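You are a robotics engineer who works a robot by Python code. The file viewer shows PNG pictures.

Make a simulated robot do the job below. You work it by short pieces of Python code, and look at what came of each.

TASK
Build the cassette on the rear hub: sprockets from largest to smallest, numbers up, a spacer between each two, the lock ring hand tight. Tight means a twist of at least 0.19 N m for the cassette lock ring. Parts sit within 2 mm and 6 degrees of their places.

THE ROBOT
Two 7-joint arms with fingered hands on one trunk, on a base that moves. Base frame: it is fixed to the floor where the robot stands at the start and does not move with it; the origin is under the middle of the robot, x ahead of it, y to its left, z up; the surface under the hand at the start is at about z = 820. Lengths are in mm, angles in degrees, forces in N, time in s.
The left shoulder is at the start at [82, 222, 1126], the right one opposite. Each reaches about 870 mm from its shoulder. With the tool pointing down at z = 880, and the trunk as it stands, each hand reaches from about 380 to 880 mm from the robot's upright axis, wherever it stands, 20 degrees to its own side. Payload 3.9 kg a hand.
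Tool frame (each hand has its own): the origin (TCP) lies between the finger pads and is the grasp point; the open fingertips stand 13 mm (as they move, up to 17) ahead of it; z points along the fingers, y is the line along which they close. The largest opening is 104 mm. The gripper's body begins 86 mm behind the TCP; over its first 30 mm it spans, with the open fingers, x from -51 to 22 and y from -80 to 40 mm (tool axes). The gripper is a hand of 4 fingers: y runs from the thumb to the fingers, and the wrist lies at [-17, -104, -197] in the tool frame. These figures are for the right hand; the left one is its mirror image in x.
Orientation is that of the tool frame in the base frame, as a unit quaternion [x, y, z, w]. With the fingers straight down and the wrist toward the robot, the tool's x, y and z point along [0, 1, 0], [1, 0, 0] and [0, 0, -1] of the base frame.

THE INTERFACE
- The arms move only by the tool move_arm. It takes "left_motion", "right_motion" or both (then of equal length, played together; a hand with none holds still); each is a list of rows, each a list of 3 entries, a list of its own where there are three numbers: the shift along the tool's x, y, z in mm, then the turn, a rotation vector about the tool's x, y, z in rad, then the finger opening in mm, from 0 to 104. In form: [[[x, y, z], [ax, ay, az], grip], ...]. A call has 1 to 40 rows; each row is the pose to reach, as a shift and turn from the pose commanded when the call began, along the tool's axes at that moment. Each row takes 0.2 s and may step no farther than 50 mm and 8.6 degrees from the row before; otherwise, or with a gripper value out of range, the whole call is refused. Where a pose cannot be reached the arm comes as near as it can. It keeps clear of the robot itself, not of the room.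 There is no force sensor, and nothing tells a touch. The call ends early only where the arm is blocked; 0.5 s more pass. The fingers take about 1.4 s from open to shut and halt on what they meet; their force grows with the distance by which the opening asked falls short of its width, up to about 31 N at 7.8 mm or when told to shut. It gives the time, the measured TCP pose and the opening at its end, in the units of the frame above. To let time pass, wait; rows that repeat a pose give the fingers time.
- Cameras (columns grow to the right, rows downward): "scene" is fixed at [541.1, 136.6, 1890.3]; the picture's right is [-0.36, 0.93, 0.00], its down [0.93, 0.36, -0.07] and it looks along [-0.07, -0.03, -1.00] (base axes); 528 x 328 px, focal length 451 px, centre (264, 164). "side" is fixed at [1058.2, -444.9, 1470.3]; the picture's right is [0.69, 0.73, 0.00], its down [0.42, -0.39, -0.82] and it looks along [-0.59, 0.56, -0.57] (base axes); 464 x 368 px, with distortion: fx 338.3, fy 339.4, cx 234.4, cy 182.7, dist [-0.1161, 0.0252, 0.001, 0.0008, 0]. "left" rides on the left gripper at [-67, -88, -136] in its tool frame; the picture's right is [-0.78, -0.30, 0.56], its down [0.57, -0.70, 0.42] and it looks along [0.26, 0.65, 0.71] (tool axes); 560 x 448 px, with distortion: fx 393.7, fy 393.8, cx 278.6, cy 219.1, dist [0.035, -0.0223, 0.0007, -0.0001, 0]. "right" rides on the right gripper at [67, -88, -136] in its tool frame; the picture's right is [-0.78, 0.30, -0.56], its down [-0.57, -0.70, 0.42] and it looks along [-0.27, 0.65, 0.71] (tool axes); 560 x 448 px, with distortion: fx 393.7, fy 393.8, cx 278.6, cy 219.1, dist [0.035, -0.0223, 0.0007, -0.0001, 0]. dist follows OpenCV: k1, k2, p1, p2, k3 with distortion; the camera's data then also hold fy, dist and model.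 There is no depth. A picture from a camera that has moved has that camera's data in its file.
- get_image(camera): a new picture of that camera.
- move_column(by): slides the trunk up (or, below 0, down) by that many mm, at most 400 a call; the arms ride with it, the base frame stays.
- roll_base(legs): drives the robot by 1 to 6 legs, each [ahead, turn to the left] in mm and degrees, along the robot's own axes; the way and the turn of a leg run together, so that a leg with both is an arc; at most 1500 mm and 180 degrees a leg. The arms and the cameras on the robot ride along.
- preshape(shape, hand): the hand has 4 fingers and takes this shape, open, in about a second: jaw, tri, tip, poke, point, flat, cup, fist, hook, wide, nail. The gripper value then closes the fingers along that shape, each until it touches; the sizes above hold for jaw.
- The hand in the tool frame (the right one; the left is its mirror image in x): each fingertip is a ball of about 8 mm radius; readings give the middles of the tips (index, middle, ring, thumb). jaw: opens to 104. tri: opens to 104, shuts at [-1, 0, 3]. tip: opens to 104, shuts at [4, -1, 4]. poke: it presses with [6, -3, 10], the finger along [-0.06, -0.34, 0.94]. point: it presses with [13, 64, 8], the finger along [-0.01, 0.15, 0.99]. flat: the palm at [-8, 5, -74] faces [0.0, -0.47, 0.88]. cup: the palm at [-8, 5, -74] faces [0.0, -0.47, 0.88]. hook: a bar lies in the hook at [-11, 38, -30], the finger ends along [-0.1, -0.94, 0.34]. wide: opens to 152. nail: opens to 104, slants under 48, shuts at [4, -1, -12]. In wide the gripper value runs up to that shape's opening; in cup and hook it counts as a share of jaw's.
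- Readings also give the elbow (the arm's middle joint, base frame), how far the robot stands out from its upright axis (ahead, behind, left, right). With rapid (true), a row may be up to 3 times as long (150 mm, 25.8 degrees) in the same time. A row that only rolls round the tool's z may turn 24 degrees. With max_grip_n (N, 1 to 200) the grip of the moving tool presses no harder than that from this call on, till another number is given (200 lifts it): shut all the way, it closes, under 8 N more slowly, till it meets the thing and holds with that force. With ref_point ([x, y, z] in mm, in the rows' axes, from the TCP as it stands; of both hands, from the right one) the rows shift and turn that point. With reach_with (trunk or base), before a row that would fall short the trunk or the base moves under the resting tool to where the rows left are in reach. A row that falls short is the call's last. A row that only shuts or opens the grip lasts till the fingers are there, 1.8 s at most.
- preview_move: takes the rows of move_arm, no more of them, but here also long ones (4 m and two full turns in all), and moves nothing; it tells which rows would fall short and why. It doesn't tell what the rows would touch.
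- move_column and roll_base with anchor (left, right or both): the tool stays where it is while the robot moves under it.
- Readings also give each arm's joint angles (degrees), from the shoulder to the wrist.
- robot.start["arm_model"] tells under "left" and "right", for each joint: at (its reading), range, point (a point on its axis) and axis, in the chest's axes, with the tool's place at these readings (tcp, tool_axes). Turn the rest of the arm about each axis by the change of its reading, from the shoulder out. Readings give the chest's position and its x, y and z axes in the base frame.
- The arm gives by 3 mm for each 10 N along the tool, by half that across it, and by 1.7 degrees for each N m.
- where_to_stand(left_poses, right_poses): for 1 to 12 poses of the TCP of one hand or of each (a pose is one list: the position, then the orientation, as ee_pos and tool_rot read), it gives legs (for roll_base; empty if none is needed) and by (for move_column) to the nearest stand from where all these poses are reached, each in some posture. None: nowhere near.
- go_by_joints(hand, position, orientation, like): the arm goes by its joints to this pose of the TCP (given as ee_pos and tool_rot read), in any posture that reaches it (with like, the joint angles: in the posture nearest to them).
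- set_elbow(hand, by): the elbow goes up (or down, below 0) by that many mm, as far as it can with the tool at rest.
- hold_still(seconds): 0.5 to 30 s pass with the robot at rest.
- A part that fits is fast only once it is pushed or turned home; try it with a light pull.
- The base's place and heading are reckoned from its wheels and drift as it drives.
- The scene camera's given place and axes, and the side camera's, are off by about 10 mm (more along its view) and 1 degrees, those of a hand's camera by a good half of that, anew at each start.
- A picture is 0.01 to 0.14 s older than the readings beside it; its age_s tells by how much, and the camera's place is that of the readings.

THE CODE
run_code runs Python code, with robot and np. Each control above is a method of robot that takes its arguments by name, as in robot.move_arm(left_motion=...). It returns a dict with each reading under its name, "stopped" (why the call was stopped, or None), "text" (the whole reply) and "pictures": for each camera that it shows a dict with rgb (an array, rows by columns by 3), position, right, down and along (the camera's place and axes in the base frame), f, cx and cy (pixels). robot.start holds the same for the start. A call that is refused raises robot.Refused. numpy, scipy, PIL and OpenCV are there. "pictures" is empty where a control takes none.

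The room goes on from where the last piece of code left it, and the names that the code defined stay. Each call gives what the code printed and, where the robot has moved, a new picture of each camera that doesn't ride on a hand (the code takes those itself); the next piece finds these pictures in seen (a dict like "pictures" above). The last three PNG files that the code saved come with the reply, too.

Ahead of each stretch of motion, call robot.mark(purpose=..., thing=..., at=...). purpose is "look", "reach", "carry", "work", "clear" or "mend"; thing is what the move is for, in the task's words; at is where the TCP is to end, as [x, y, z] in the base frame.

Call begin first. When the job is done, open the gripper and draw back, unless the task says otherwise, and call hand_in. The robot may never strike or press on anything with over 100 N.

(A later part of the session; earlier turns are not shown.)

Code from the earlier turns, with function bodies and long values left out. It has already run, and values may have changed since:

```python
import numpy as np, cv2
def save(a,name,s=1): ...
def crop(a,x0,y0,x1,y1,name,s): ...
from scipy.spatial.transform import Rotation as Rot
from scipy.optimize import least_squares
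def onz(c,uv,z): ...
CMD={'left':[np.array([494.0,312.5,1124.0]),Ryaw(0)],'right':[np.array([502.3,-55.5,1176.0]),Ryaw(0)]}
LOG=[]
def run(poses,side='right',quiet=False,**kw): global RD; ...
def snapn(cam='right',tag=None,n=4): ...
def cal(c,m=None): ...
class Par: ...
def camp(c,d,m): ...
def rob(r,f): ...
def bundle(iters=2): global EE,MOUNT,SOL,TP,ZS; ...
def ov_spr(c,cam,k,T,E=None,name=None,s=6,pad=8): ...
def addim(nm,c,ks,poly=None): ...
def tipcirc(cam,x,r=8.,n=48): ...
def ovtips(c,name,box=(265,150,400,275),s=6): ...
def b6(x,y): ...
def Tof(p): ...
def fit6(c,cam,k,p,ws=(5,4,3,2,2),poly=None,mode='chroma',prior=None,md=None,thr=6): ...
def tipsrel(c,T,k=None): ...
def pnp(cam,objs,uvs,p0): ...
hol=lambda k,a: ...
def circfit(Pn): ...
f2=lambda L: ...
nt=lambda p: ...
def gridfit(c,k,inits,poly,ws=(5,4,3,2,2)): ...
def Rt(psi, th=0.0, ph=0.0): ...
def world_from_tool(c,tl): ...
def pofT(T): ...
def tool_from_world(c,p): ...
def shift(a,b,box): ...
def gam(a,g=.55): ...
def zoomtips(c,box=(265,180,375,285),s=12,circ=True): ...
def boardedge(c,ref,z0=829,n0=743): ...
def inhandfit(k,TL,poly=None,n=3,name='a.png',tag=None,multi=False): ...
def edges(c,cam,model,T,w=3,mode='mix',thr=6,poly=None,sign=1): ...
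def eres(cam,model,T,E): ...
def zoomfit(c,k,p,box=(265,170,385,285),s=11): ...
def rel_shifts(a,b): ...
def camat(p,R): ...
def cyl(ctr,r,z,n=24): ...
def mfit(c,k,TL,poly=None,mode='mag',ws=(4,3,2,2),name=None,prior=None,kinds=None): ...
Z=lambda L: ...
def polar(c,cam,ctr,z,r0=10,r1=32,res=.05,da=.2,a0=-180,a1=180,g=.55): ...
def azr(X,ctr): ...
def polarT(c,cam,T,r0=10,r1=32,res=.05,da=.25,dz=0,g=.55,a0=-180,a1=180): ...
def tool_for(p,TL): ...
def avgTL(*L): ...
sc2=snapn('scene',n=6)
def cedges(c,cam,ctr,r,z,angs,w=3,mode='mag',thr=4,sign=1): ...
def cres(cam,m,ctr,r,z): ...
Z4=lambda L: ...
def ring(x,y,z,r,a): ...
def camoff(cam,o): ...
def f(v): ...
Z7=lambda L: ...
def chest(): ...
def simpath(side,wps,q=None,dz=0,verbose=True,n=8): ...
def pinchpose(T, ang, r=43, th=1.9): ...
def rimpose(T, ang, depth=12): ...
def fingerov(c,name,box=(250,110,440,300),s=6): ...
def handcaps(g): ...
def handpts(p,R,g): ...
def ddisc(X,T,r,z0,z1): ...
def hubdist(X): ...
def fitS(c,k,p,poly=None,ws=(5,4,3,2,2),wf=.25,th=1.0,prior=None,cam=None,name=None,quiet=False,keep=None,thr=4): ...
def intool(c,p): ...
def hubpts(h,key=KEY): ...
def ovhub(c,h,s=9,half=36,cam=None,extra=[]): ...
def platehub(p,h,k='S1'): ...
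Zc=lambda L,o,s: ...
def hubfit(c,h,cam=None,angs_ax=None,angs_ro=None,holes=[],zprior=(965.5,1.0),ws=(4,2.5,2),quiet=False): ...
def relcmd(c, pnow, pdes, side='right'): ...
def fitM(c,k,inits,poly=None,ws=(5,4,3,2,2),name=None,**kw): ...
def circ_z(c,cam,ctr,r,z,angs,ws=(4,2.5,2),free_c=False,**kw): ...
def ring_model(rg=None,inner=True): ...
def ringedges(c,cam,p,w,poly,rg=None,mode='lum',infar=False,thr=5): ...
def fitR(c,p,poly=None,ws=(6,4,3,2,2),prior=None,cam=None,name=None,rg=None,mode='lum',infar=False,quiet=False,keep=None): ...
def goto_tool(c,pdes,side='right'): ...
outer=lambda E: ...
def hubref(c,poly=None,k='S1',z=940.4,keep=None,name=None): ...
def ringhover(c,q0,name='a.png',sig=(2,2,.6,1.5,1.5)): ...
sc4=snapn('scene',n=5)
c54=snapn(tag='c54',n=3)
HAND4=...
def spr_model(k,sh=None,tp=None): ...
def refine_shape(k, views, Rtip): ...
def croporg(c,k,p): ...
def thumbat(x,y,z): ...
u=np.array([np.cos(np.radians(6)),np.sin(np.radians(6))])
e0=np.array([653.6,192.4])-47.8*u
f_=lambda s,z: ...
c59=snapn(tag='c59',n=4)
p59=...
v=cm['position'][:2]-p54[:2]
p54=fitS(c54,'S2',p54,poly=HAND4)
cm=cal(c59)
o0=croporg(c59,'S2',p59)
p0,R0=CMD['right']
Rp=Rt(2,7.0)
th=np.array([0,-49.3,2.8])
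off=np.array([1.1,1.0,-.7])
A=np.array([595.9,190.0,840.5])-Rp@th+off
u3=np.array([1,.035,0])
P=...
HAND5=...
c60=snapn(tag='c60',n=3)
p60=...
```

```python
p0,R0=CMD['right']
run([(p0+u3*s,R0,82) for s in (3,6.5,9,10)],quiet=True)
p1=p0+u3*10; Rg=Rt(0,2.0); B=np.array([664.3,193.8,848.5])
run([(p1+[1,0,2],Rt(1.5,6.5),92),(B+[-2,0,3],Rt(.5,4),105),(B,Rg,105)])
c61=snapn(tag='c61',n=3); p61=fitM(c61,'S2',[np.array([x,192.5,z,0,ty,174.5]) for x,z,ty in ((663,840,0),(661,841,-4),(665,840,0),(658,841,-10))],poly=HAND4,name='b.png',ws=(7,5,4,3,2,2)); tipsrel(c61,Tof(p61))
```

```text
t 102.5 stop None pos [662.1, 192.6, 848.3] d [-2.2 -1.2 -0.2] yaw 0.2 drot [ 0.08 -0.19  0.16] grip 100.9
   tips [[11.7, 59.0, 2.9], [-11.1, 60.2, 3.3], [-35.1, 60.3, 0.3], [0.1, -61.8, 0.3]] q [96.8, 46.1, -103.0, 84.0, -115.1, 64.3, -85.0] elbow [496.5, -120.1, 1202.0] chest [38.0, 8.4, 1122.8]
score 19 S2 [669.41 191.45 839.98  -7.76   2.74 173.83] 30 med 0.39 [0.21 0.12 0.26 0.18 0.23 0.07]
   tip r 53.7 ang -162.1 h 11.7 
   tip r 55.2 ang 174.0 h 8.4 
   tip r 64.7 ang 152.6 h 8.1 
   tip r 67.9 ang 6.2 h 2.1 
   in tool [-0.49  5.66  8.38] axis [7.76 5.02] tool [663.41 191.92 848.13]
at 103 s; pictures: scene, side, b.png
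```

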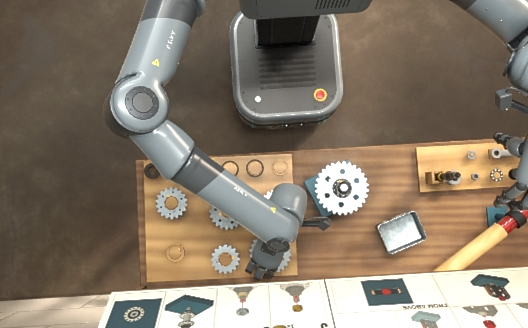

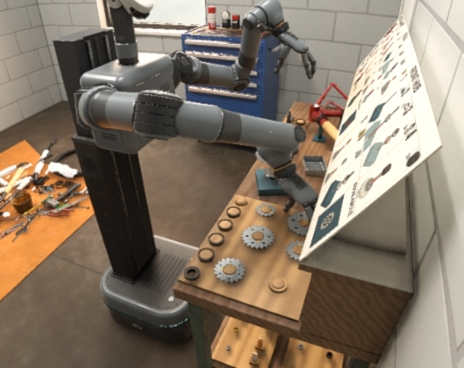

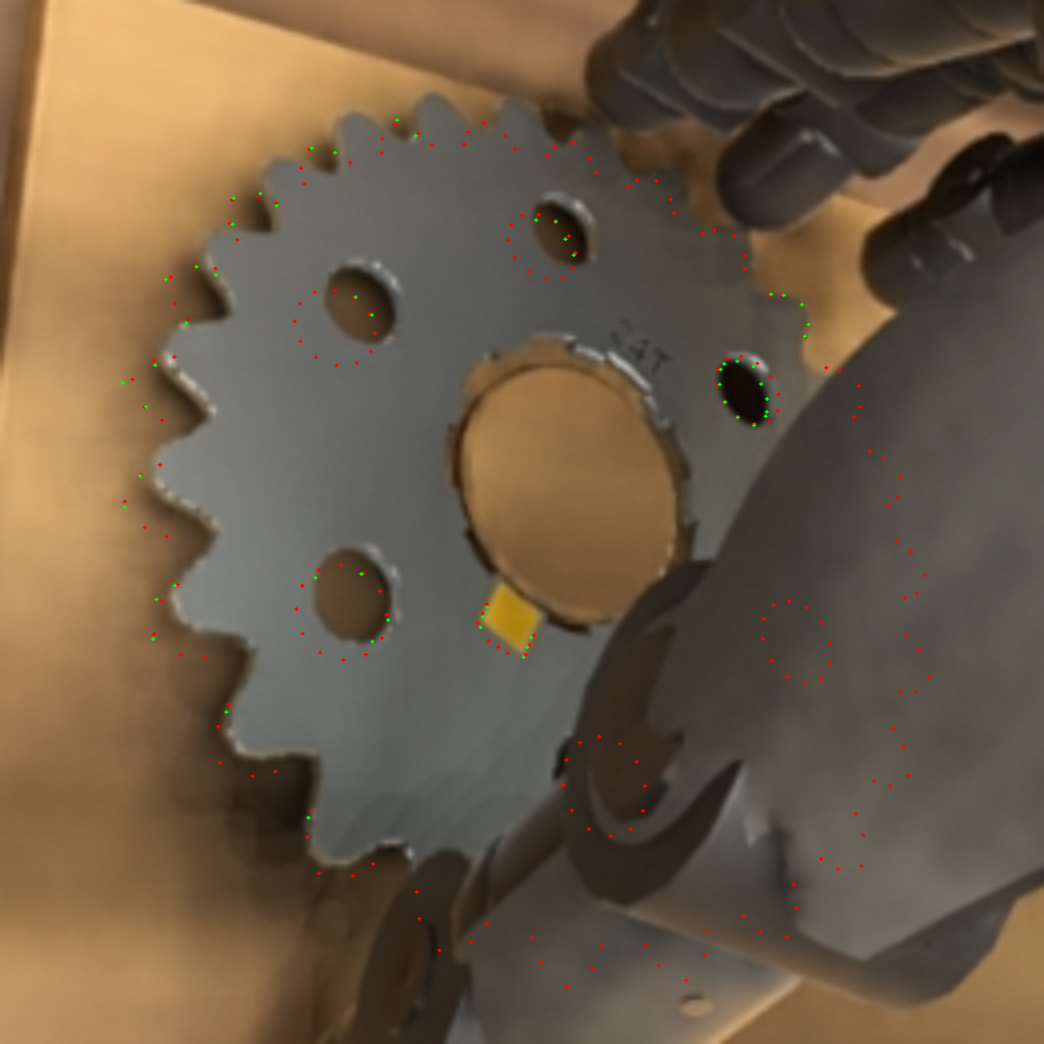

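```python
p61=fitM(c61,'S2',[np.array([x,y,840,0,0,174.5]) for x in (668,671) for y in (189,191,193)],poly=HAND4,name='b.png',ws=(7,5,4,3,2,2)); tipsrel(c61,Tof(p61))
sc5=snapn('scene',n=8)
def sshift(A,B,u,v,h=13):
    a=A['img'].mean(2)[v-h:v+h,u-h:u+h].astype(np.float32); best=None
    b=B['img'].mean(2).astype(np.float32); r=cv2.matchTemplate(b[v-h-6:v+h+6,u-h-6:u+h+6],a,cv2.TM_CCOEFF_NORMED); j,i=np.unravel_index(r.argmax(),r.shape)
    sx=(r[j,i+1]-r[j,i-1])/(2*(2*r[j,i]-r[j,i-1]-r[j,i+1])); sy=(r[j+1,i]-r[j-1,i])/(2*(2*r[j,i]-r[j-1,i]-r[j+1,i]))
    d=np.array([i-6+sx,j-6+sy]); return (onz(A,np.array([u,v])+d,839)-onz(A,[u,v],839))[0][:2].round(2),round(float(r.max()),2)
for nm,(u,v) in dict(S4=(171,202),S5=(226,257),peg1=(177,252),R3=(230,168),R4=(254,166),hub=(342,188)).items(): print(nm,sshift(sc2 if nm!='hub' else sc4,sc5,u,v))
```

```text
score 87 S2 [671.19 190.6  839.39   0.08  -0.13 173.18] 55 med 0.10 [0.12 0.07 0.17 0.1  0.11 0.05]
   tip r 52.9 ang -158.8 h 8.1 
   tip r 53.4 ang 176.4 h 7.7 
   tip r 62.4 ang 154.2 h 10.8 
   tip r 69.5 ang 5.7 h 6.1 
   in tool [-1.34  7.42  9.04] axis [-0.04  2.17] tool [663.41 191.92 848.13]
S4 (array([ 2.31, -0.77]), 0.79)
S5 (array([ 5.18, -2.01]), 0.87)
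peg1 (array([ 3.26, -2.65]), 0.77)
R3 (array([3.2 , 1.81]), 0.35)
R4 (array([4.53, 1.93]), 0.9)
hub (array([-0.01,  0.02]), 1.0)
at 103 s; pictures: b.png
```

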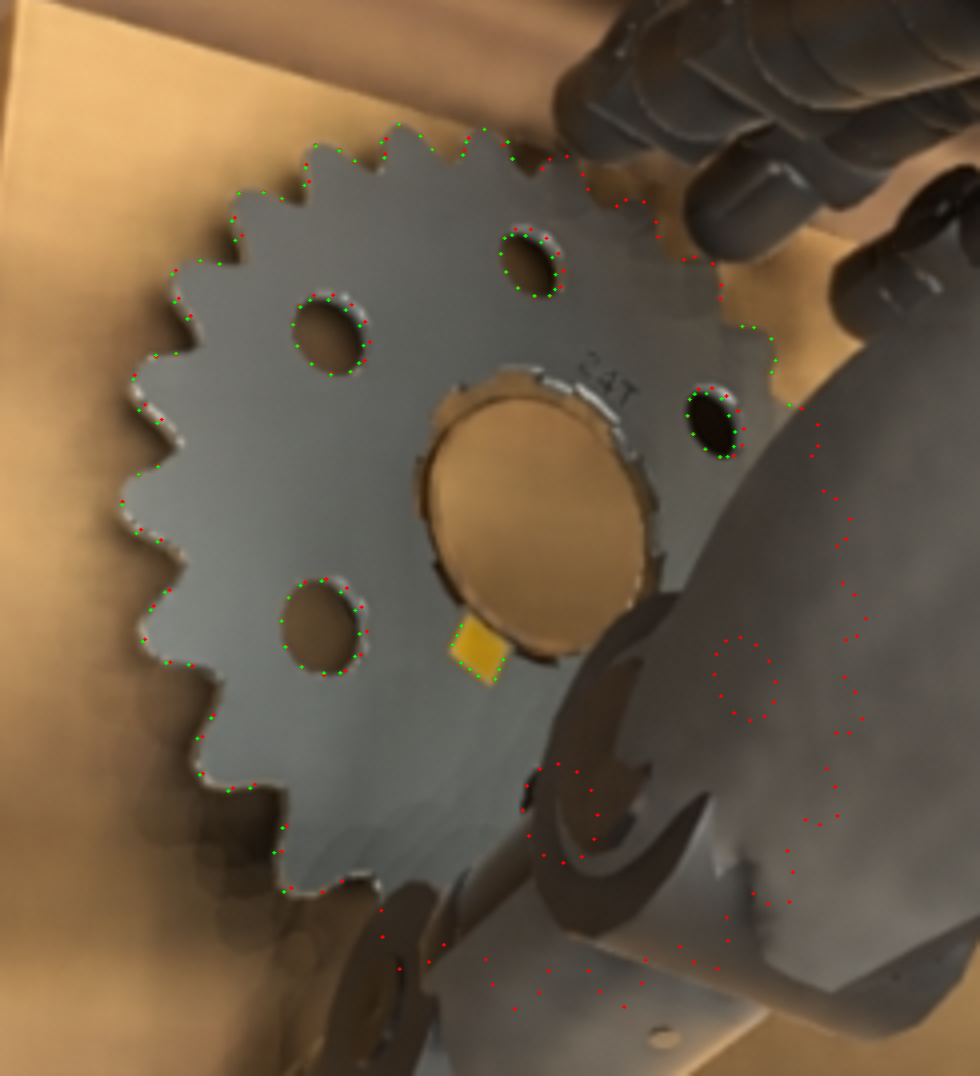

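```python
robot.mark(purpose="reach",thing="24T sprocket",at=[671,191,840])
p0,R0=CMD['right']; Rg=Rt(0,1.35); d=R0@np.array([-1.34-.2,7.42-.2,0]); d[2]=0; tg=p0+d+[0,0,-8.7]
run([(p0+d*.8+[0,0,.5],Rg,105),(p0+d+[0,0,-2],Rg,105),(tg+[0,0,1.5],Rg,105),(tg,Rg,105)])
c62=snapn(tag='c62',n=3); p62=fitS(c62,'S2',p61,poly=HAND4,name='b.png'); tipsrel(c62,Tof(p62))
```

```text
t 103.8 stop None pos [669.7, 190.8, 839.3] d [-1.8 -1.5 -0.5] yaw 0.0 drot [-0.16 -0.11 -0.  ] grip 100.9
   tips [[11.7, 59.0, 2.9], [-11.1, 60.2, 3.3], [-35.1, 60.3, 0.3], [0.1, -61.8, 0.3]] q [95.7, 45.6, -103.0, 81.8, -114.6, 63.2, -86.8] elbow [498.1, -120.6, 1195.3] chest [37.9, 8.3, 1122.9]
S2 [670.35 190.63 838.08   0.08  -0.08 173.23] 50 med 0.14 [0.1  0.06 0.15 0.12 0.11 0.06]
   tip r 60.1 ang -162.3 h -1.0 
   tip r 61.4 ang 176.1 h -1.3 
   tip r 70.0 ang 156.4 h 1.8 
   tip r 61.8 ang 7.3 h -1.4 
   in tool [ 0.45 -0.04  0.45] axis [-0.28  1.44] tool [670.37 190.18 838.53]
at 104 s; pictures: scene, side, b.png
```

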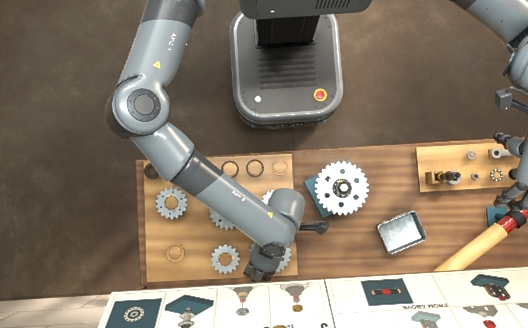

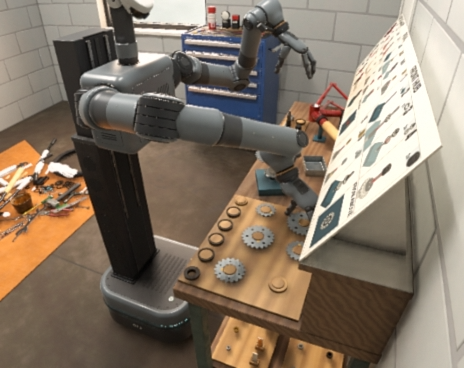

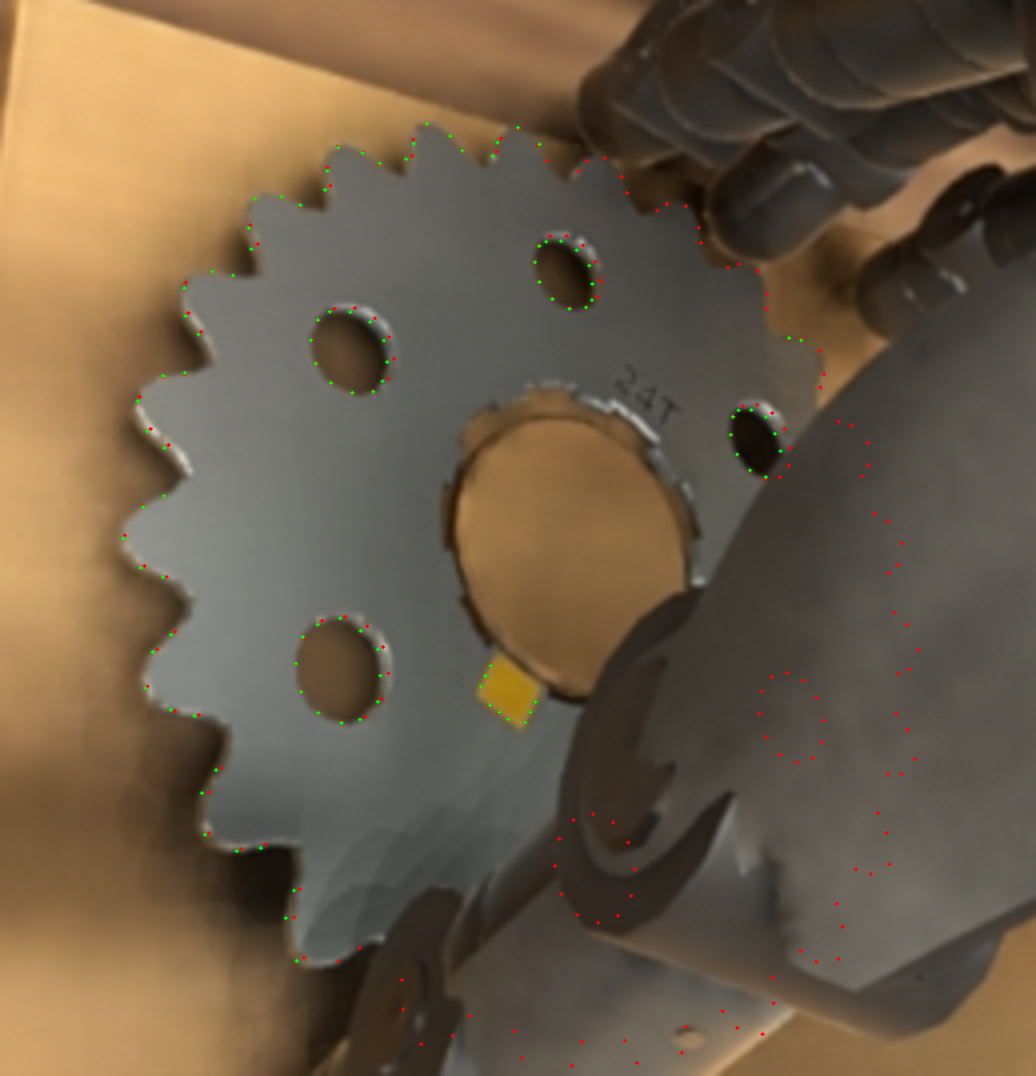

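```python
p0,R0=CMD['right']
run([(p0,R0,86),(p0,R0,86),(p0,R0,86)],max_grip_n=4)
c63=snapn(tag='c63',n=3); p63=fitS(c63,'S2',p62,poly=HAND4,name='b.png'); tipsrel(c63,Tof(p63))
```

```text
t 104.9 stop None pos [669.5, 191.1, 840.4] d [-2.  -1.2  0.6] yaw 0.0 drot [-0.24 -0.03 -0.  ] grip 95.2
   tips [[11.9, 56.1, 4.2], [-10.8, 56.1, 3.1], [-33.9, 51.3, 0.0], [-0.3, -54.6, 3.2]] q [95.7, 45.6, -103.0, 81.7, -114.4, 63.3, -86.9] elbow [498.1, -120.6, 1195.3] chest [37.5, 8.2, 1122.9]
S2 [671.59 190.95 839.73  -0.07  -0.05 173.55] 49 med 0.12 [0.1  0.06 0.15 0.12 0.11 0.06]
   tip r 56.5 ang -161.0 h -1.7 
   tip r 56.1 ang 175.7 h -0.5 
   tip r 60.5 ang 152.8 h 2.6 
   tip r 55.5 ang 6.8 h -3.3 
   in tool [-0.16  1.    1.24] axis [-0.24  1.39] tool [670.56 191.11 840.95]
at 105 s; pictures: scene, side, b.png
```

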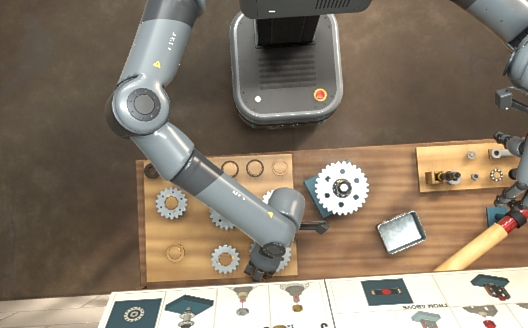

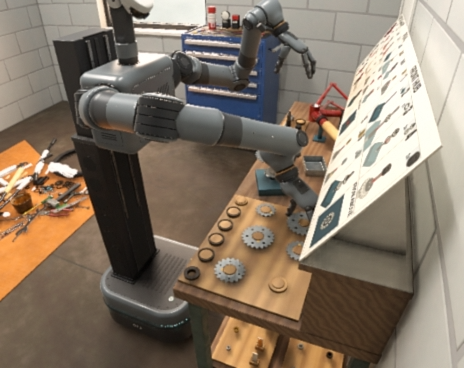

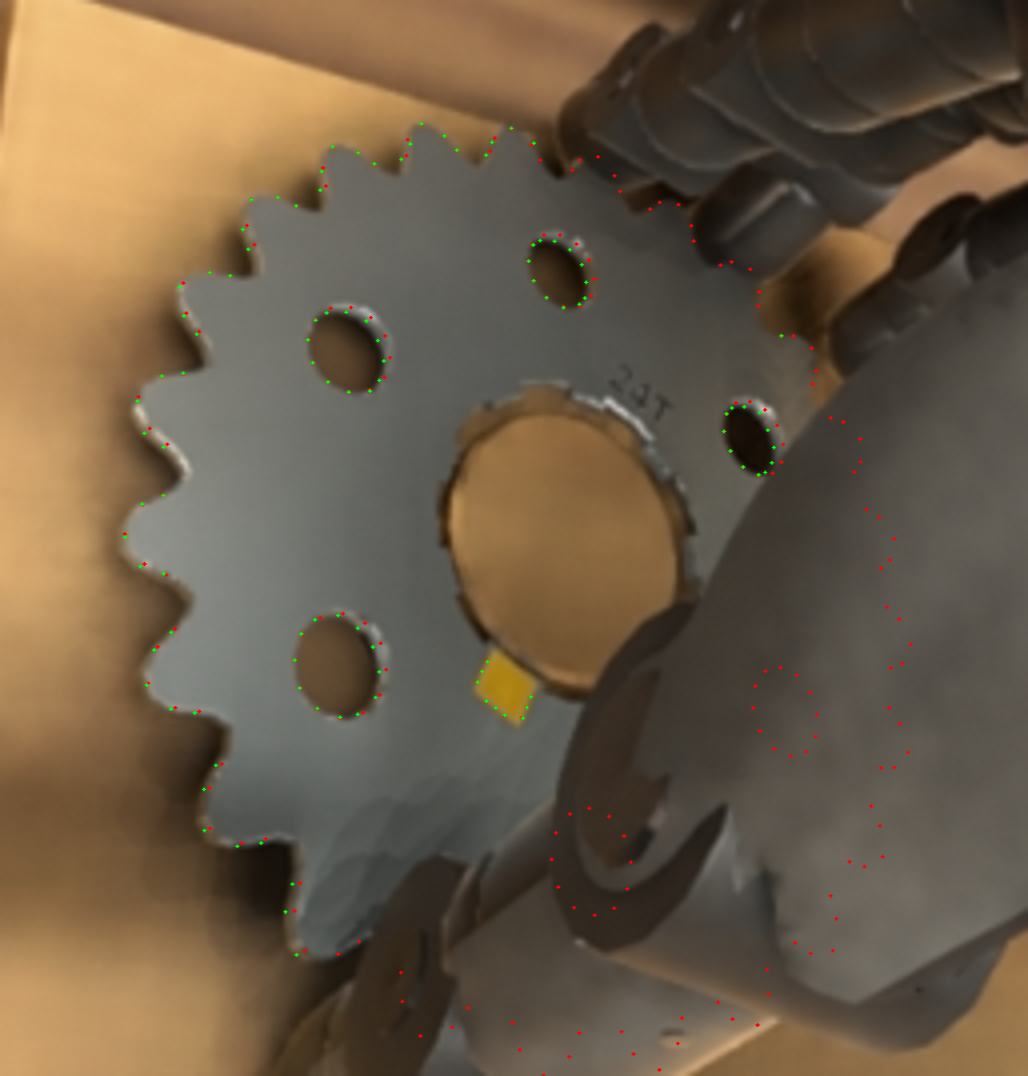

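```python
robot.mark(purpose="carry",thing="24T sprocket",at=[471,279,950])
TL=tool_from_world(c63,p63); p0,R0=CMD['right']
run([(p0+[0,0,3],R0,86),(p0+[0,0,7],R0,86)])
c64=snapn(tag='c64',n=3); p64=fitM(c64,'S2',[world_from_tool(c64,TL)+[0,0,dz,0,dt,0] for dz in (0,-2) for dt in (-3,0,3)],poly=HAND4,name='b.png'); tipsrel(c64,Tof(p64))
```

```text
t 105.8 stop None pos [670.3, 190.1, 849.7] d [-1.2 -2.2  2.9] yaw 0.0 drot [-0.16 -0.11 -0.  ] grip 92.9
   tips [[12.2, 54.2, 3.9], [-10.6, 55.5, 3.8], [-33.9, 51.3, 0.0], [0.2, -49.9, 3.3]] q [96.3, 46.2, -102.7, 82.1, -113.9, 63.7, -87.5] elbow [497.9, -122.7, 1201.5] chest [37.6, 8.2, 1122.9]
score 88 S2 [671.58 190.62 841.11  -0.56  -6.4  173.04] 58 med 0.10 [0.08 0.05 0.13 0.13 0.12 0.05]
   tip r 56.1 ang -160.6 h -2.1 
   tip r 57.1 ang 176.2 h -2.3 
   tip r 62.3 ang 153.9 h 1.7 
   tip r 48.9 ang 7.0 h 7.3 
   in tool [ 0.14 -0.56  6.42] axis [ 0.4  -4.91] tool [671.97 190.5  847.53]
at 106 s; pictures: scene, side, b.png
```

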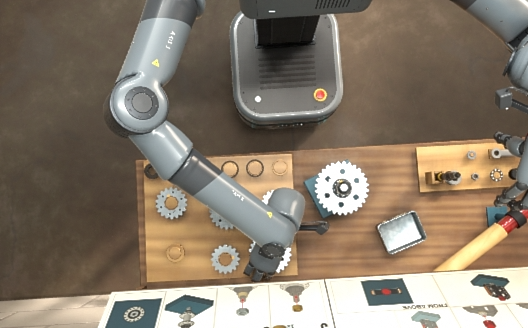

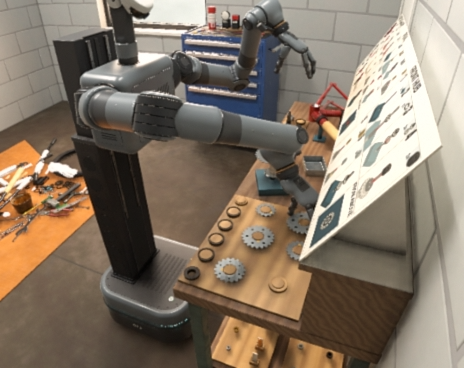

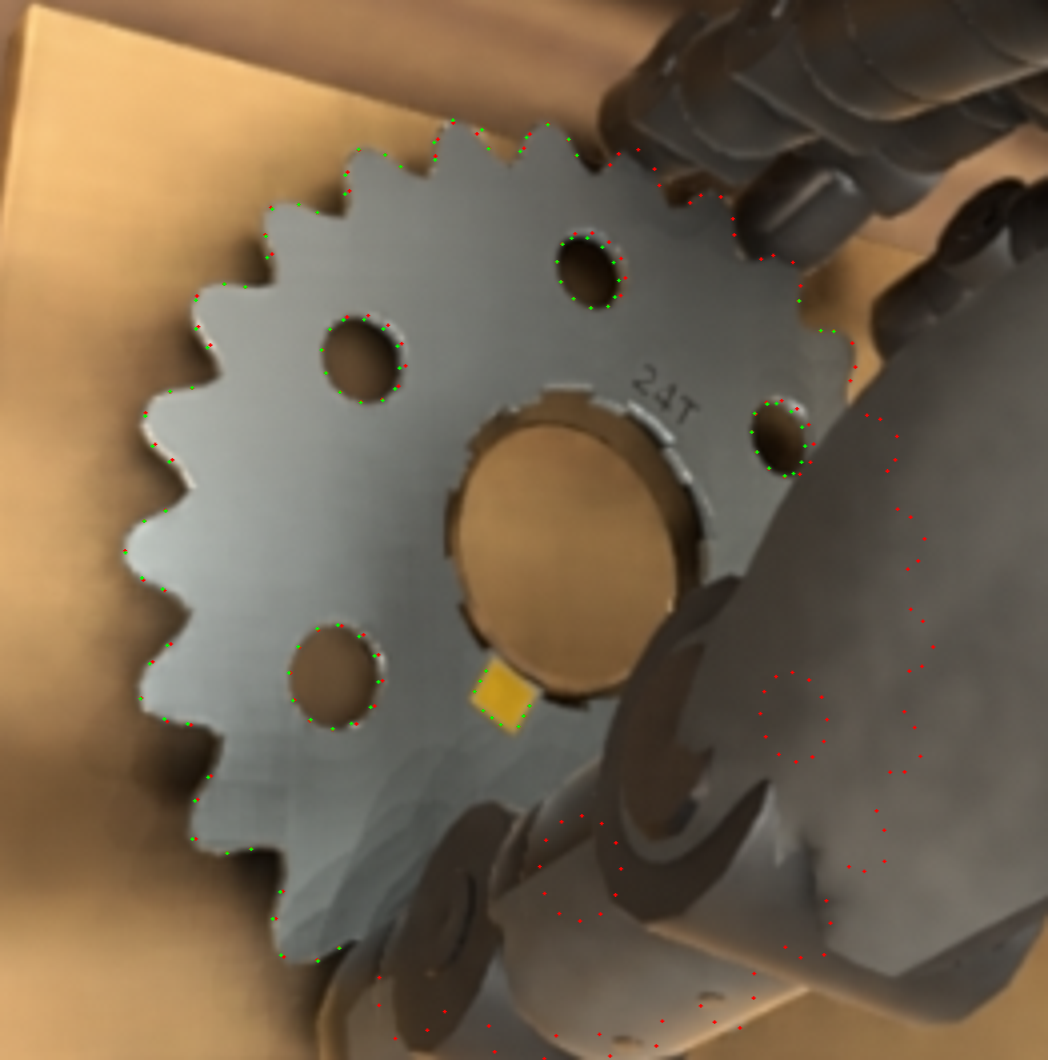

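```python
robot.mark(purpose="mend",thing="24T sprocket",at=[671,191,845])
b=p64.copy(); lev=np.array([671.3,190.6,839.75,-.1,-.3,173.05])
P=[(*relcmd(c64,p64,b*(1-w)+lev*w),86) for w in (.35,.75,1)]
# pitch on about the fingertips so that the thumb comes off
p,R,_=P[-1]; piv=p+R@[0,55,3.8]; dR=Rot.from_rotvec(R[:,0]*np.radians(2.0)).as_matrix()
p2,R2=piv+dR@(p-piv)+[0,0,.3],dR@R; print((p+R@[0,-50,3.3]).round(1),(p2+R2@[0,-50,3.3]).round(1),piv.round(1))
run(P+[(p2,R2,86)],quiet=True)
run([(p2,R2,106)],max_grip_n=30)
c65=snapn(tag='c65',n=3); p65=fitM(c65,'S2',[np.array([x,190.6,z,0,ty,173]) for x,z,ty in ((671,839.7,0),(668,839.7,0),(669,841,-5))],poly=HAND4,name='b.png'); tipsrel(c65,Tof(p65))
```

```text
[621.8 192.2 846.2] [622.2 192.2 850.2] [726.4 192.2 837. ]
t 108.1 stop None pos [670.6, 191.3, 847.5] d [-1.6 -0.9 -0.1] yaw 0.0 drot [ 0.19 -0.11 -0.02] grip 105.6
   tips [[11.9, 57.1, 3.2], [-10.8, 62.0, 3.5], [-35.1, 60.6, 0.3], [0.5, -60.9, 0.4]] q [93.6, 47.1, -99.7, 76.6, -104.4, 62.5, -97.9] elbow [497.0, -131.4, 1188.5] chest [37.7, 8.3, 1122.8]
score 97 S2 [666.33 190.22 839.18   0.3   -0.08 172.88] 63 med 0.11 [0.06 0.05 0.14 0.12 0.13 0.05]
   tip r 62.7 ang -161.7 h -1.0 
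   tip r 67.1 ang 178.1 h -2.1 
   tip r 73.9 ang 159.0 h 1.0 
   tip r 55.4 ang 6.3 h 15.6 
   in tool [-0.35 -4.05  9.33] axis [ 0.53 -6.78] tool [671.45 190.43 847.97]
at 108 s; pictures: scene, side, b.png
```

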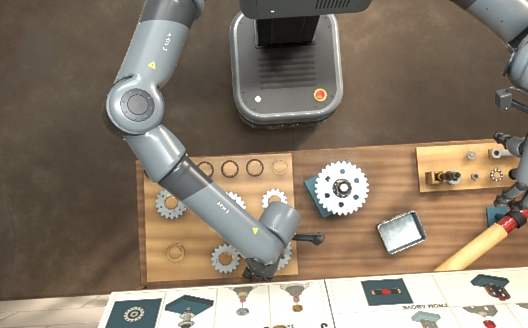

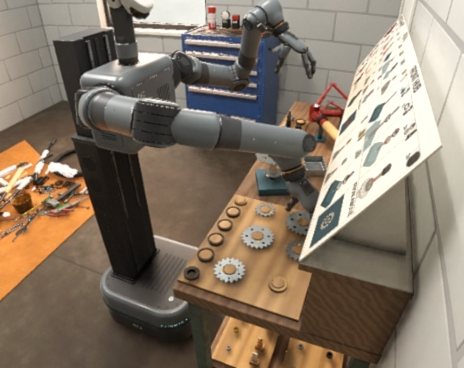

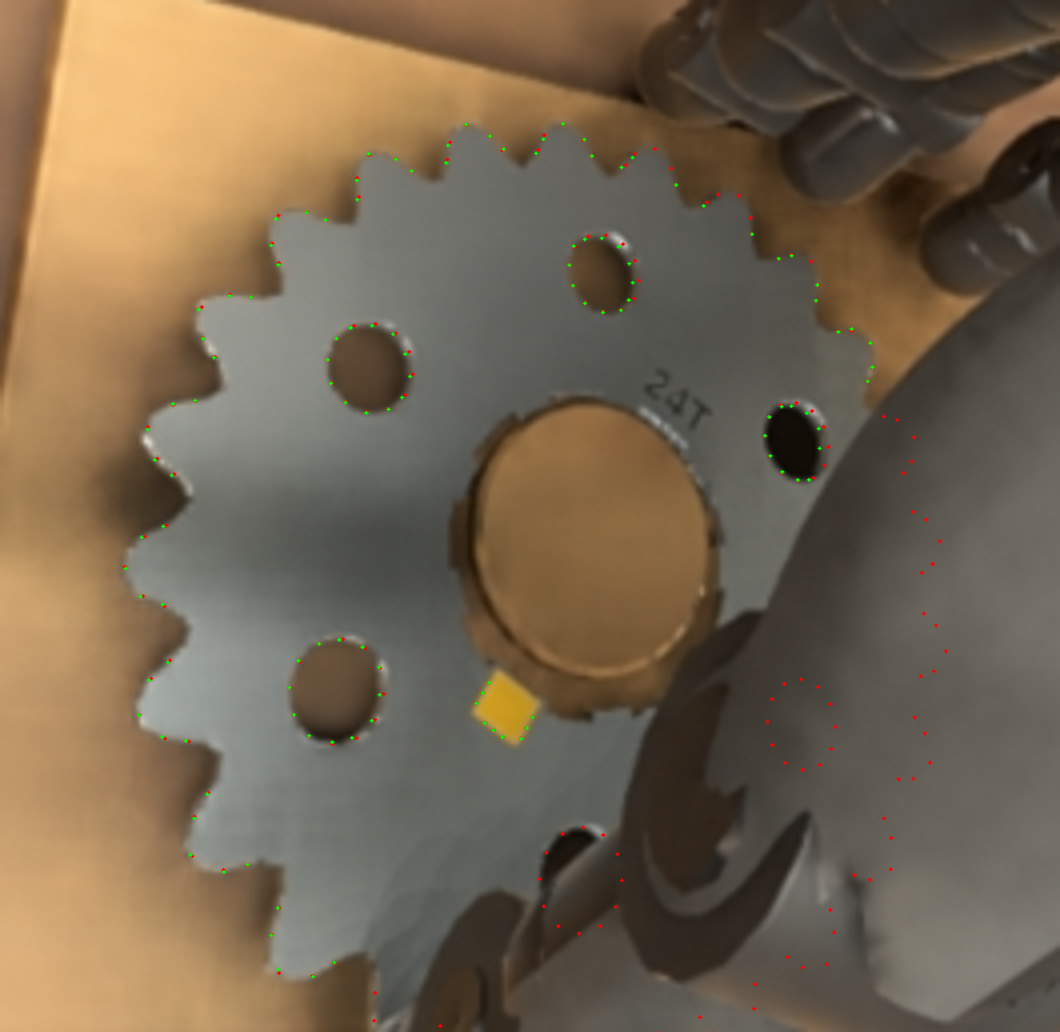

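```python
ims=[]
for i,l in enumerate(LOG):
    if l['cam']=='right' and 22<i<62 and l['rd']['time_s']<47:
        r=l['rd']; print(i,l['tag'],r['time_s'],'w',r['right_grip_width'],'cmdz %.1f'%l['cmd']['right'][0][2],'z',r['right_ee_pos'][2],r['right_fingertips'])
        im=gam(l['rgb'],.7)[255:365,215:335].copy(); im=cv2.resize(im,None,fx=2,fy=2,interpolation=cv2.INTER_CUBIC); cv2.putText(im,'%d %s'%(i,l['tag']),(3,16),0,.55,(255,0,0),2); ims.append(im)
while len(ims)%6: ims.append(ims[0]*0)
save(np.vstack([np.hstack(ims[i:i+6]) for i in range(0,len(ims),6)]),'a.png')
```

```text
23 pregrasp 23.6 w 126.0 cmdz 838.6 z 839.1 [[14.5, 69.7, -4.3], [-10.7, 71.1, -2.9], [-36.5, 70.5, -4.9], [0.0, -71.2, -3.8]]
24 grasp 24.9 w 112.2 cmdz 838.6 z 840.2 [[12.6, 62.7, 1.2], [-10.9, 65.1, 1.6], [-34.8, 59.0, 1.9], [0.2, -61.8, 0.2]]
25 lift 26.2 w 104.0 cmdz 864.6 z 865.9 [[12.1, 57.8, 2.3], [-10.9, 57.7, 3.3], [-34.8, 59.0, 1.9], [-0.3, -58.4, 1.7]]
28 pregrasp 27.8 w 118.4 cmdz 835.7 z 835.8 [[13.0, 67.4, -3.6], [-11.2, 70.4, -3.5], [-36.2, 71.7, -7.4], [-0.2, -64.6, -1.0]]
30 grasp 29.2 w 109.3 cmdz 835.7 z 838.9 [[13.1, 61.7, 1.8], [-11.2, 63.1, 1.4], [-35.1, 56.7, 1.1], [-1.2, -61.8, -0.5]]
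31 None 30.4 w 91.5 cmdz 843.2 z 844.9 [[11.6, 53.3, 3.7], [-11.3, 58.8, 1.6], [-34.3, 54.0, 1.5], [1.0, -48.7, 3.8]]
32 None 30.9 w 89.5 cmdz 843.2 z 846.0 [[11.7, 49.0, 5.0], [-10.8, 52.5, 4.0], [-34.3, 54.0, 1.5], [-0.4, -46.0, 4.7]]
34 look 34.3 w 92.8 cmdz 866.0 z 866.9 [[10.5, 50.9, 4.7], [-11.0, 54.6, 3.4], [-34.0, 55.2, -0.1], [0.5, -56.6, 2.7]]
35 level 35.7 w 96.9 cmdz 847.3 z 847.9 [[11.5, 56.3, 3.5], [-10.9, 55.9, 4.0], [-34.4, 56.2, 0.0], [0.5, -57.0, 2.5]]
36 push 36.9 w 97.0 cmdz 847.3 z 847.2 [[11.5, 56.3, 3.5], [-10.9, 55.9, 4.0], [-34.4, 56.2, 0.0], [0.5, -57.0, 2.5]]
37 pregrasp 38.8 w 117.2 cmdz 835.6 z 834.7 [[13.4, 64.4, 0.1], [-11.3, 68.5, -1.0], [-35.4, 68.8, -4.9], [0.3, -68.6, -4.0]]
38 None 39.9 w 122.2 cmdz 834.4 z 837.5 [[13.4, 63.1, 0.6], [-11.5, 63.8, 2.7], [-35.6, 58.0, -0.3], [-1.5, -63.4, 0.1]]
39 None 40.4 w 110.0 cmdz 834.4 z 837.2 [[12.3, 62.1, 1.0], [-10.3, 62.6, 2.0], [-35.6, 58.0, -0.3], [-1.5, -62.3, 0.2]]
40 None 41.0 w 109.5 cmdz 838.4 z 838.4 [[13.7, 61.8, 0.1], [-10.3, 62.6, 2.0], [-35.6, 58.0, -0.3], [-1.5, -62.3, 0.2]]
41 None 42.0 w 108.8 cmdz 838.4 z 838.5 [[13.5, 62.6, 1.1], [-10.3, 62.6, 2.0], [-35.6, 58.0, -0.3], [-0.2, -62.2, -0.3]]
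42 None 42.9 w 110.1 cmdz 834.8 z 837.8 [[12.8, 62.7, 0.2], [-10.3, 62.6, 2.0], [-35.6, 58.0, -0.3], [0.5, -64.0, 0.2]]
43 None 43.9 w 110.8 cmdz 835.3 z 839.0 [[12.8, 62.7, 0.2], [-11.4, 63.4, 3.1], [-35.6, 58.0, -0.3], [-0.1, -64.5, -1.1]]
44 None 44.9 w 110.9 cmdz 835.3 z 838.6 [[12.8, 62.7, 0.2], [-11.4, 63.4, 3.1], [-35.6, 58.0, -0.3], [-0.1, -64.5, -1.1]]
45 None 45.3 w 110.9 cmdz 834.1 z 838.9 [[12.8, 62.7, 0.2], [-10.7, 64.0, 3.0], [-35.6, 58.0, -0.3], [-0.8, -64.2, -1.6]]
46 None 46.2 w 110.9 cmdz 842.6 z 842.3 [[12.8, 62.7, 0.2], [-10.7, 64.0, 3.0], [-35.6, 58.0, -0.3], [0.7, -64.1, -1.2]]
47 None 46.7 w 110.9 cmdz 842.6 z 842.3 [[12.8, 62.7, 0.2], [-10.7, 64.0, 3.0], [-35.6, 58.0, -0.3], [0.7, -64.1, -1.2]]
51 None 46.7 w 110.9 cmdz 842.6 z 842.3 [[12.8, 62.7, 0.2], [-10.7, 64.0, 3.0], [-35.6, 58.0, -0.3], [0.7, -64.1, -1.2]]
at 108 s; pictures: a.png
```

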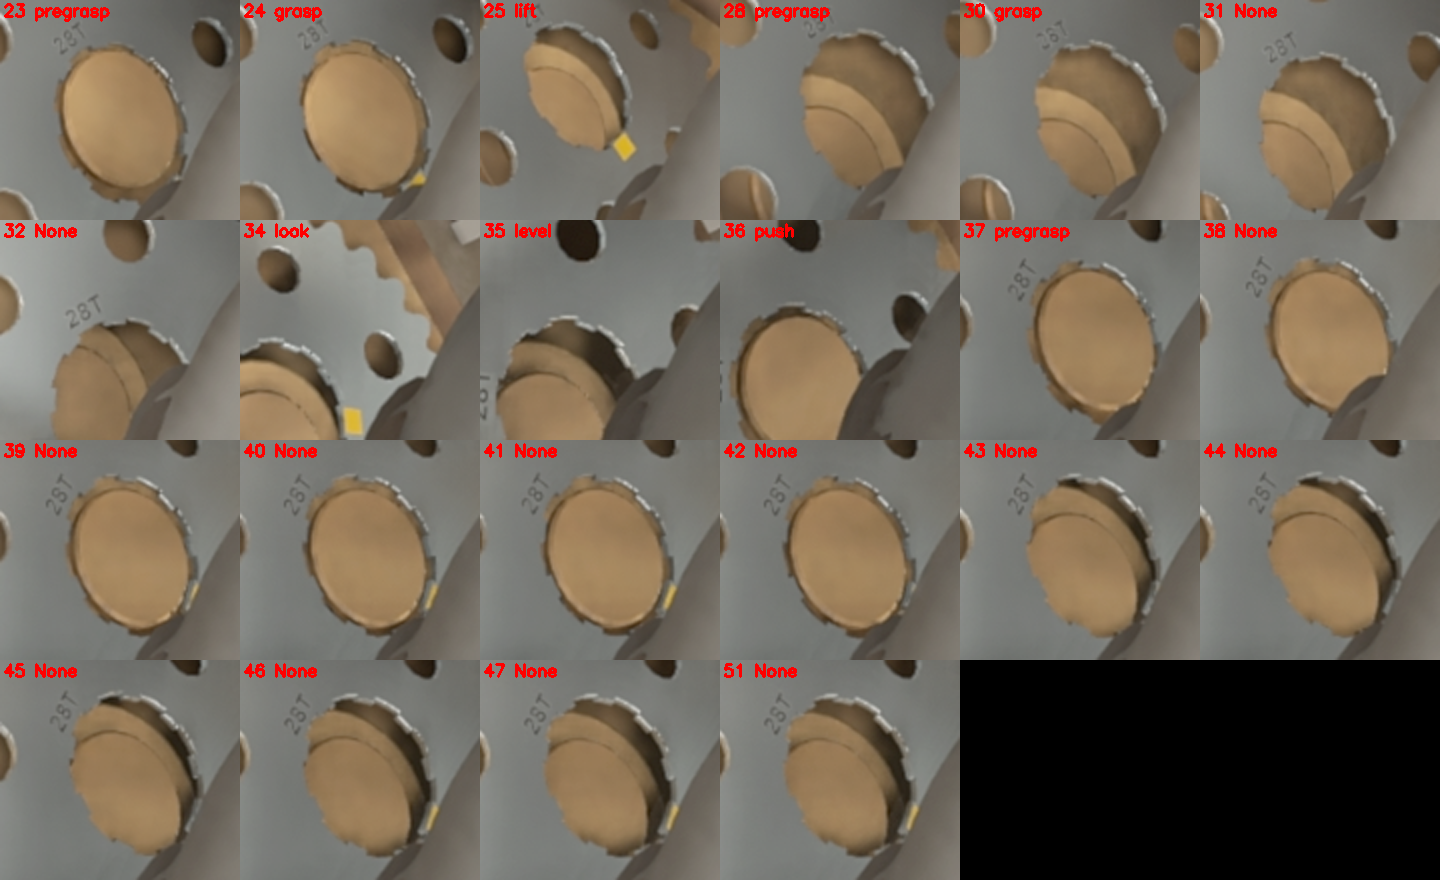

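```python
robot.mark(purpose="reach",thing="24T sprocket",at=[667,190,841])
def grasp_cmd(c,p,yaw,tl,tilt):
    Rg=Rt(yaw,tilt); return goto_tool(c,np.array(p[:3])-Rg@np.array(tl)),Rg
p0,R0=CMD['right']; tg,Rg=grasp_cmd(c65,p65+[.8,0,0,0,0,0],0,(.1,-.3,1.4),.62); print(tg)
run([(p0*.4+tg*.6+[-1,0,2],Rt(0,-3),106),(tg+[-.3,0,1.5],Rt(0,0),106),(tg,Rg,106)])
c66=snapn(tag='c66',n=3); p66=fitS(c66,'S2',p65,poly=HAND4); tipsrel(c66,Tof(p66))
```

```text
[668.21431348 191.860506   840.16948789]
t 109.3 stop None pos [667.0, 190.7, 842.0] d [-1.2 -1.2  1.8] yaw -0.1 drot [-0.08 -0.11 -0.08] grip 105.7
   tips [[11.9, 57.1, 3.2], [-10.8, 62.0, 3.5], [-35.1, 60.6, 0.3], [0.5, -60.9, 0.4]] q [96.7, 45.6, -104.2, 81.9, -112.6, 62.5, -87.0] elbow [495.8, -122.8, 1200.3] chest [37.2, 8.8, 1121.1]
S2 [666.74 190.98 838.77   0.04  -0.1  173.05] 52 med 0.10 [0.1  0.06 0.15 0.12 0.11 0.05]
   tip r 59.1 ang -161.1 h -1.5 
   tip r 63.6 ang 177.5 h -1.7 
   tip r 70.5 ang 157.5 h 1.5 
   tip r 60.2 ang 6.3 h 0.2 
   in tool [-0.29 -0.75  1.19] axis [-0.07  0.55] tool [667.47 191.27 839.96]
at 109 s; pictures: scene, side
```

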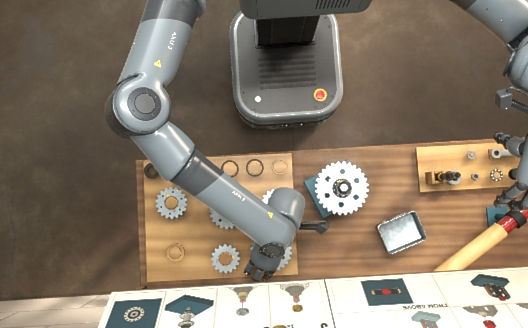

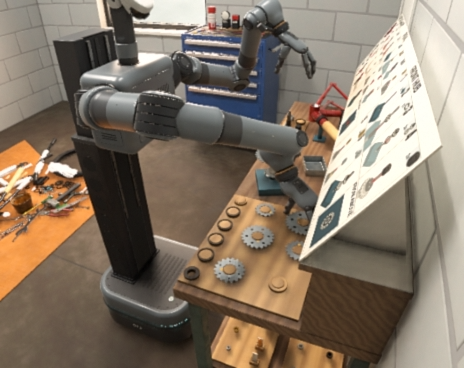

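```python
p0,R0=CMD['right']
run([(p0,R0,86)]*4,max_grip_n=5)
c67=snapn(tag='c67',n=3); p67=fitS(c67,'S2',p66,poly=HAND4); tipsrel(c67,Tof(p67))
def pegoff(c,p,name='a.png'):
    cam=cal(c); v=cam['position'][:2]-p[:2]; azc=np.degrees(np.arctan2(v[1],v[0])); ctr=np.array(p[:2]); z=p[2]+1.1
    crop(gam(c['rgb'],.8),225,250,325,360,name,8)
pegoff(c67,p67)
```

```text
t 110.5 stop None pos [666.7, 190.8, 842.4] d [-1.5 -1.1  2.2] yaw -0.1 drot [-0.08 -0.11 -0.08] grip 94.8
   tips [[10.9, 54.7, 3.7], [-11.4, 54.9, 3.9], [-33.8, 49.7, 0.2], [0.4, -56.7, 1.6]] q [96.8, 45.6, -104.2, 81.9, -112.6, 62.6, -87.0] elbow [495.8, -122.8, 1200.3] chest [37.1, 8.8, 1121.1]
S2 [666.83 191.02 838.9    0.12  -0.39 173.25] 52 med 0.09 [0.09 0.06 0.15 0.12 0.11 0.05]
   tip r 56.1 ang -161.6 h -1.9 
   tip r 56.3 ang 175.5 h -2.1 
   tip r 60.1 ang 153.0 h 1.7 
   tip r 56.4 ang 6.0 h -0.3 
   in tool [-0.37 -0.29  1.55] axis [-0.17  0.25] tool [667.1  191.4  840.45]
at 111 s; pictures: scene, side, a.png
```

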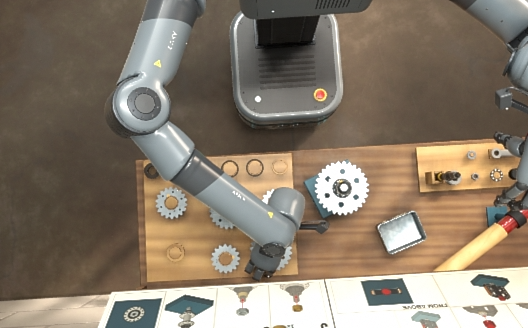

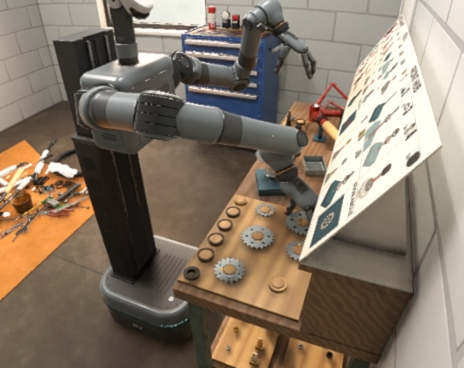

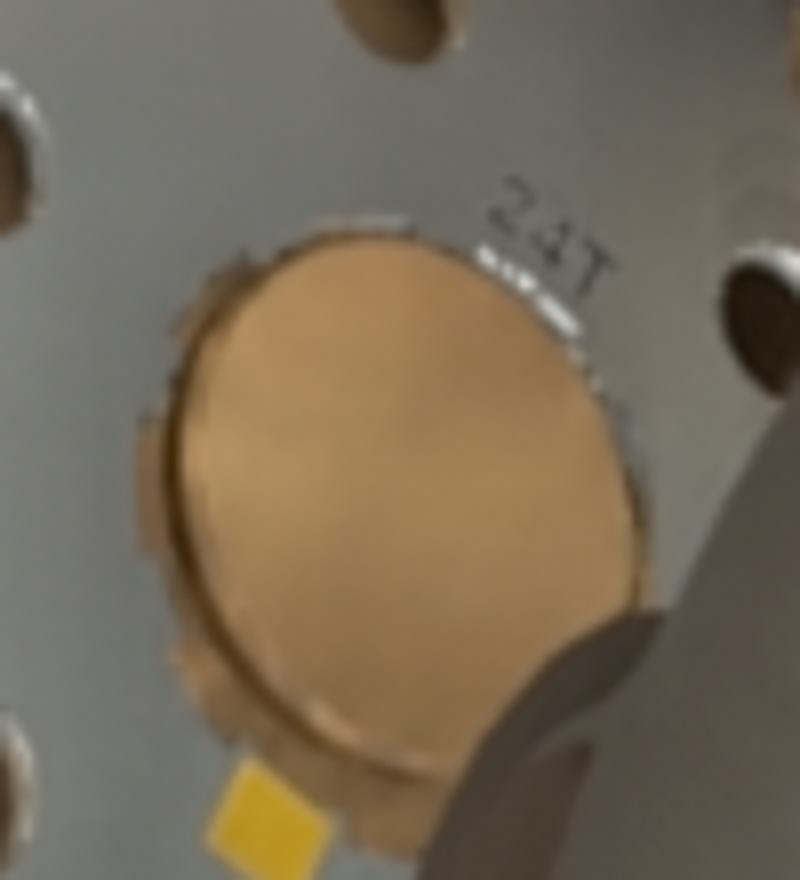

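```python
robot.mark(purpose="carry",thing="24T sprocket",at=[471,279,950])
TL=tool_from_world(c67,p67); p0,R0=CMD['right']
run([(p0+[1.7,0,dz],R0,86) for dz in (0,.8,1.8,2.9,4)])
c68=snapn(tag='c68',n=3); p68=fitM(c68,'S2',[world_from_tool(c68,TL)+[0,0,dz,0,dt,0] for dz in (0,-2) for dt in (-3,0,3)],poly=HAND4); tipsrel(c68,Tof(p68)); pegoff(c68,p68)
```

```text
t 112.0 stop None pos [668.7, 189.9, 844.9] d [-1.2 -2.   0.7] yaw -0.1 drot [ 0.   -0.03 -0.08] grip 92.2
   tips [[11.8, 52.5, 5.1], [-11.2, 54.6, 4.2], [-34.4, 49.7, -0.6], [0.1, -56.1, 3.5]] q [97.0, 45.9, -104.0, 81.6, -112.2, 62.6, -87.6] elbow [496.5, -125.1, 1201.3] chest [37.1, 8.8, 1121.2]
score 83 S2 [669.17 191.2  840.71   0.76  -3.25 173.82] 53 med 0.09 [0.09 0.06 0.14 0.13 0.12 0.05]
   tip r 54.9 ang -160.5 h -3.8 
   tip r 56.6 ang 175.7 h -2.8 
   tip r 60.9 ang 152.9 h 2.5 
   tip r 55.0 ang 5.2 h 2.9 
   in tool [-0.89 -1.07  3.87] axis [-0.7  -2.64] tool [670.2  192.09 844.59]
at 112 s; pictures: scene, side, a.png
```

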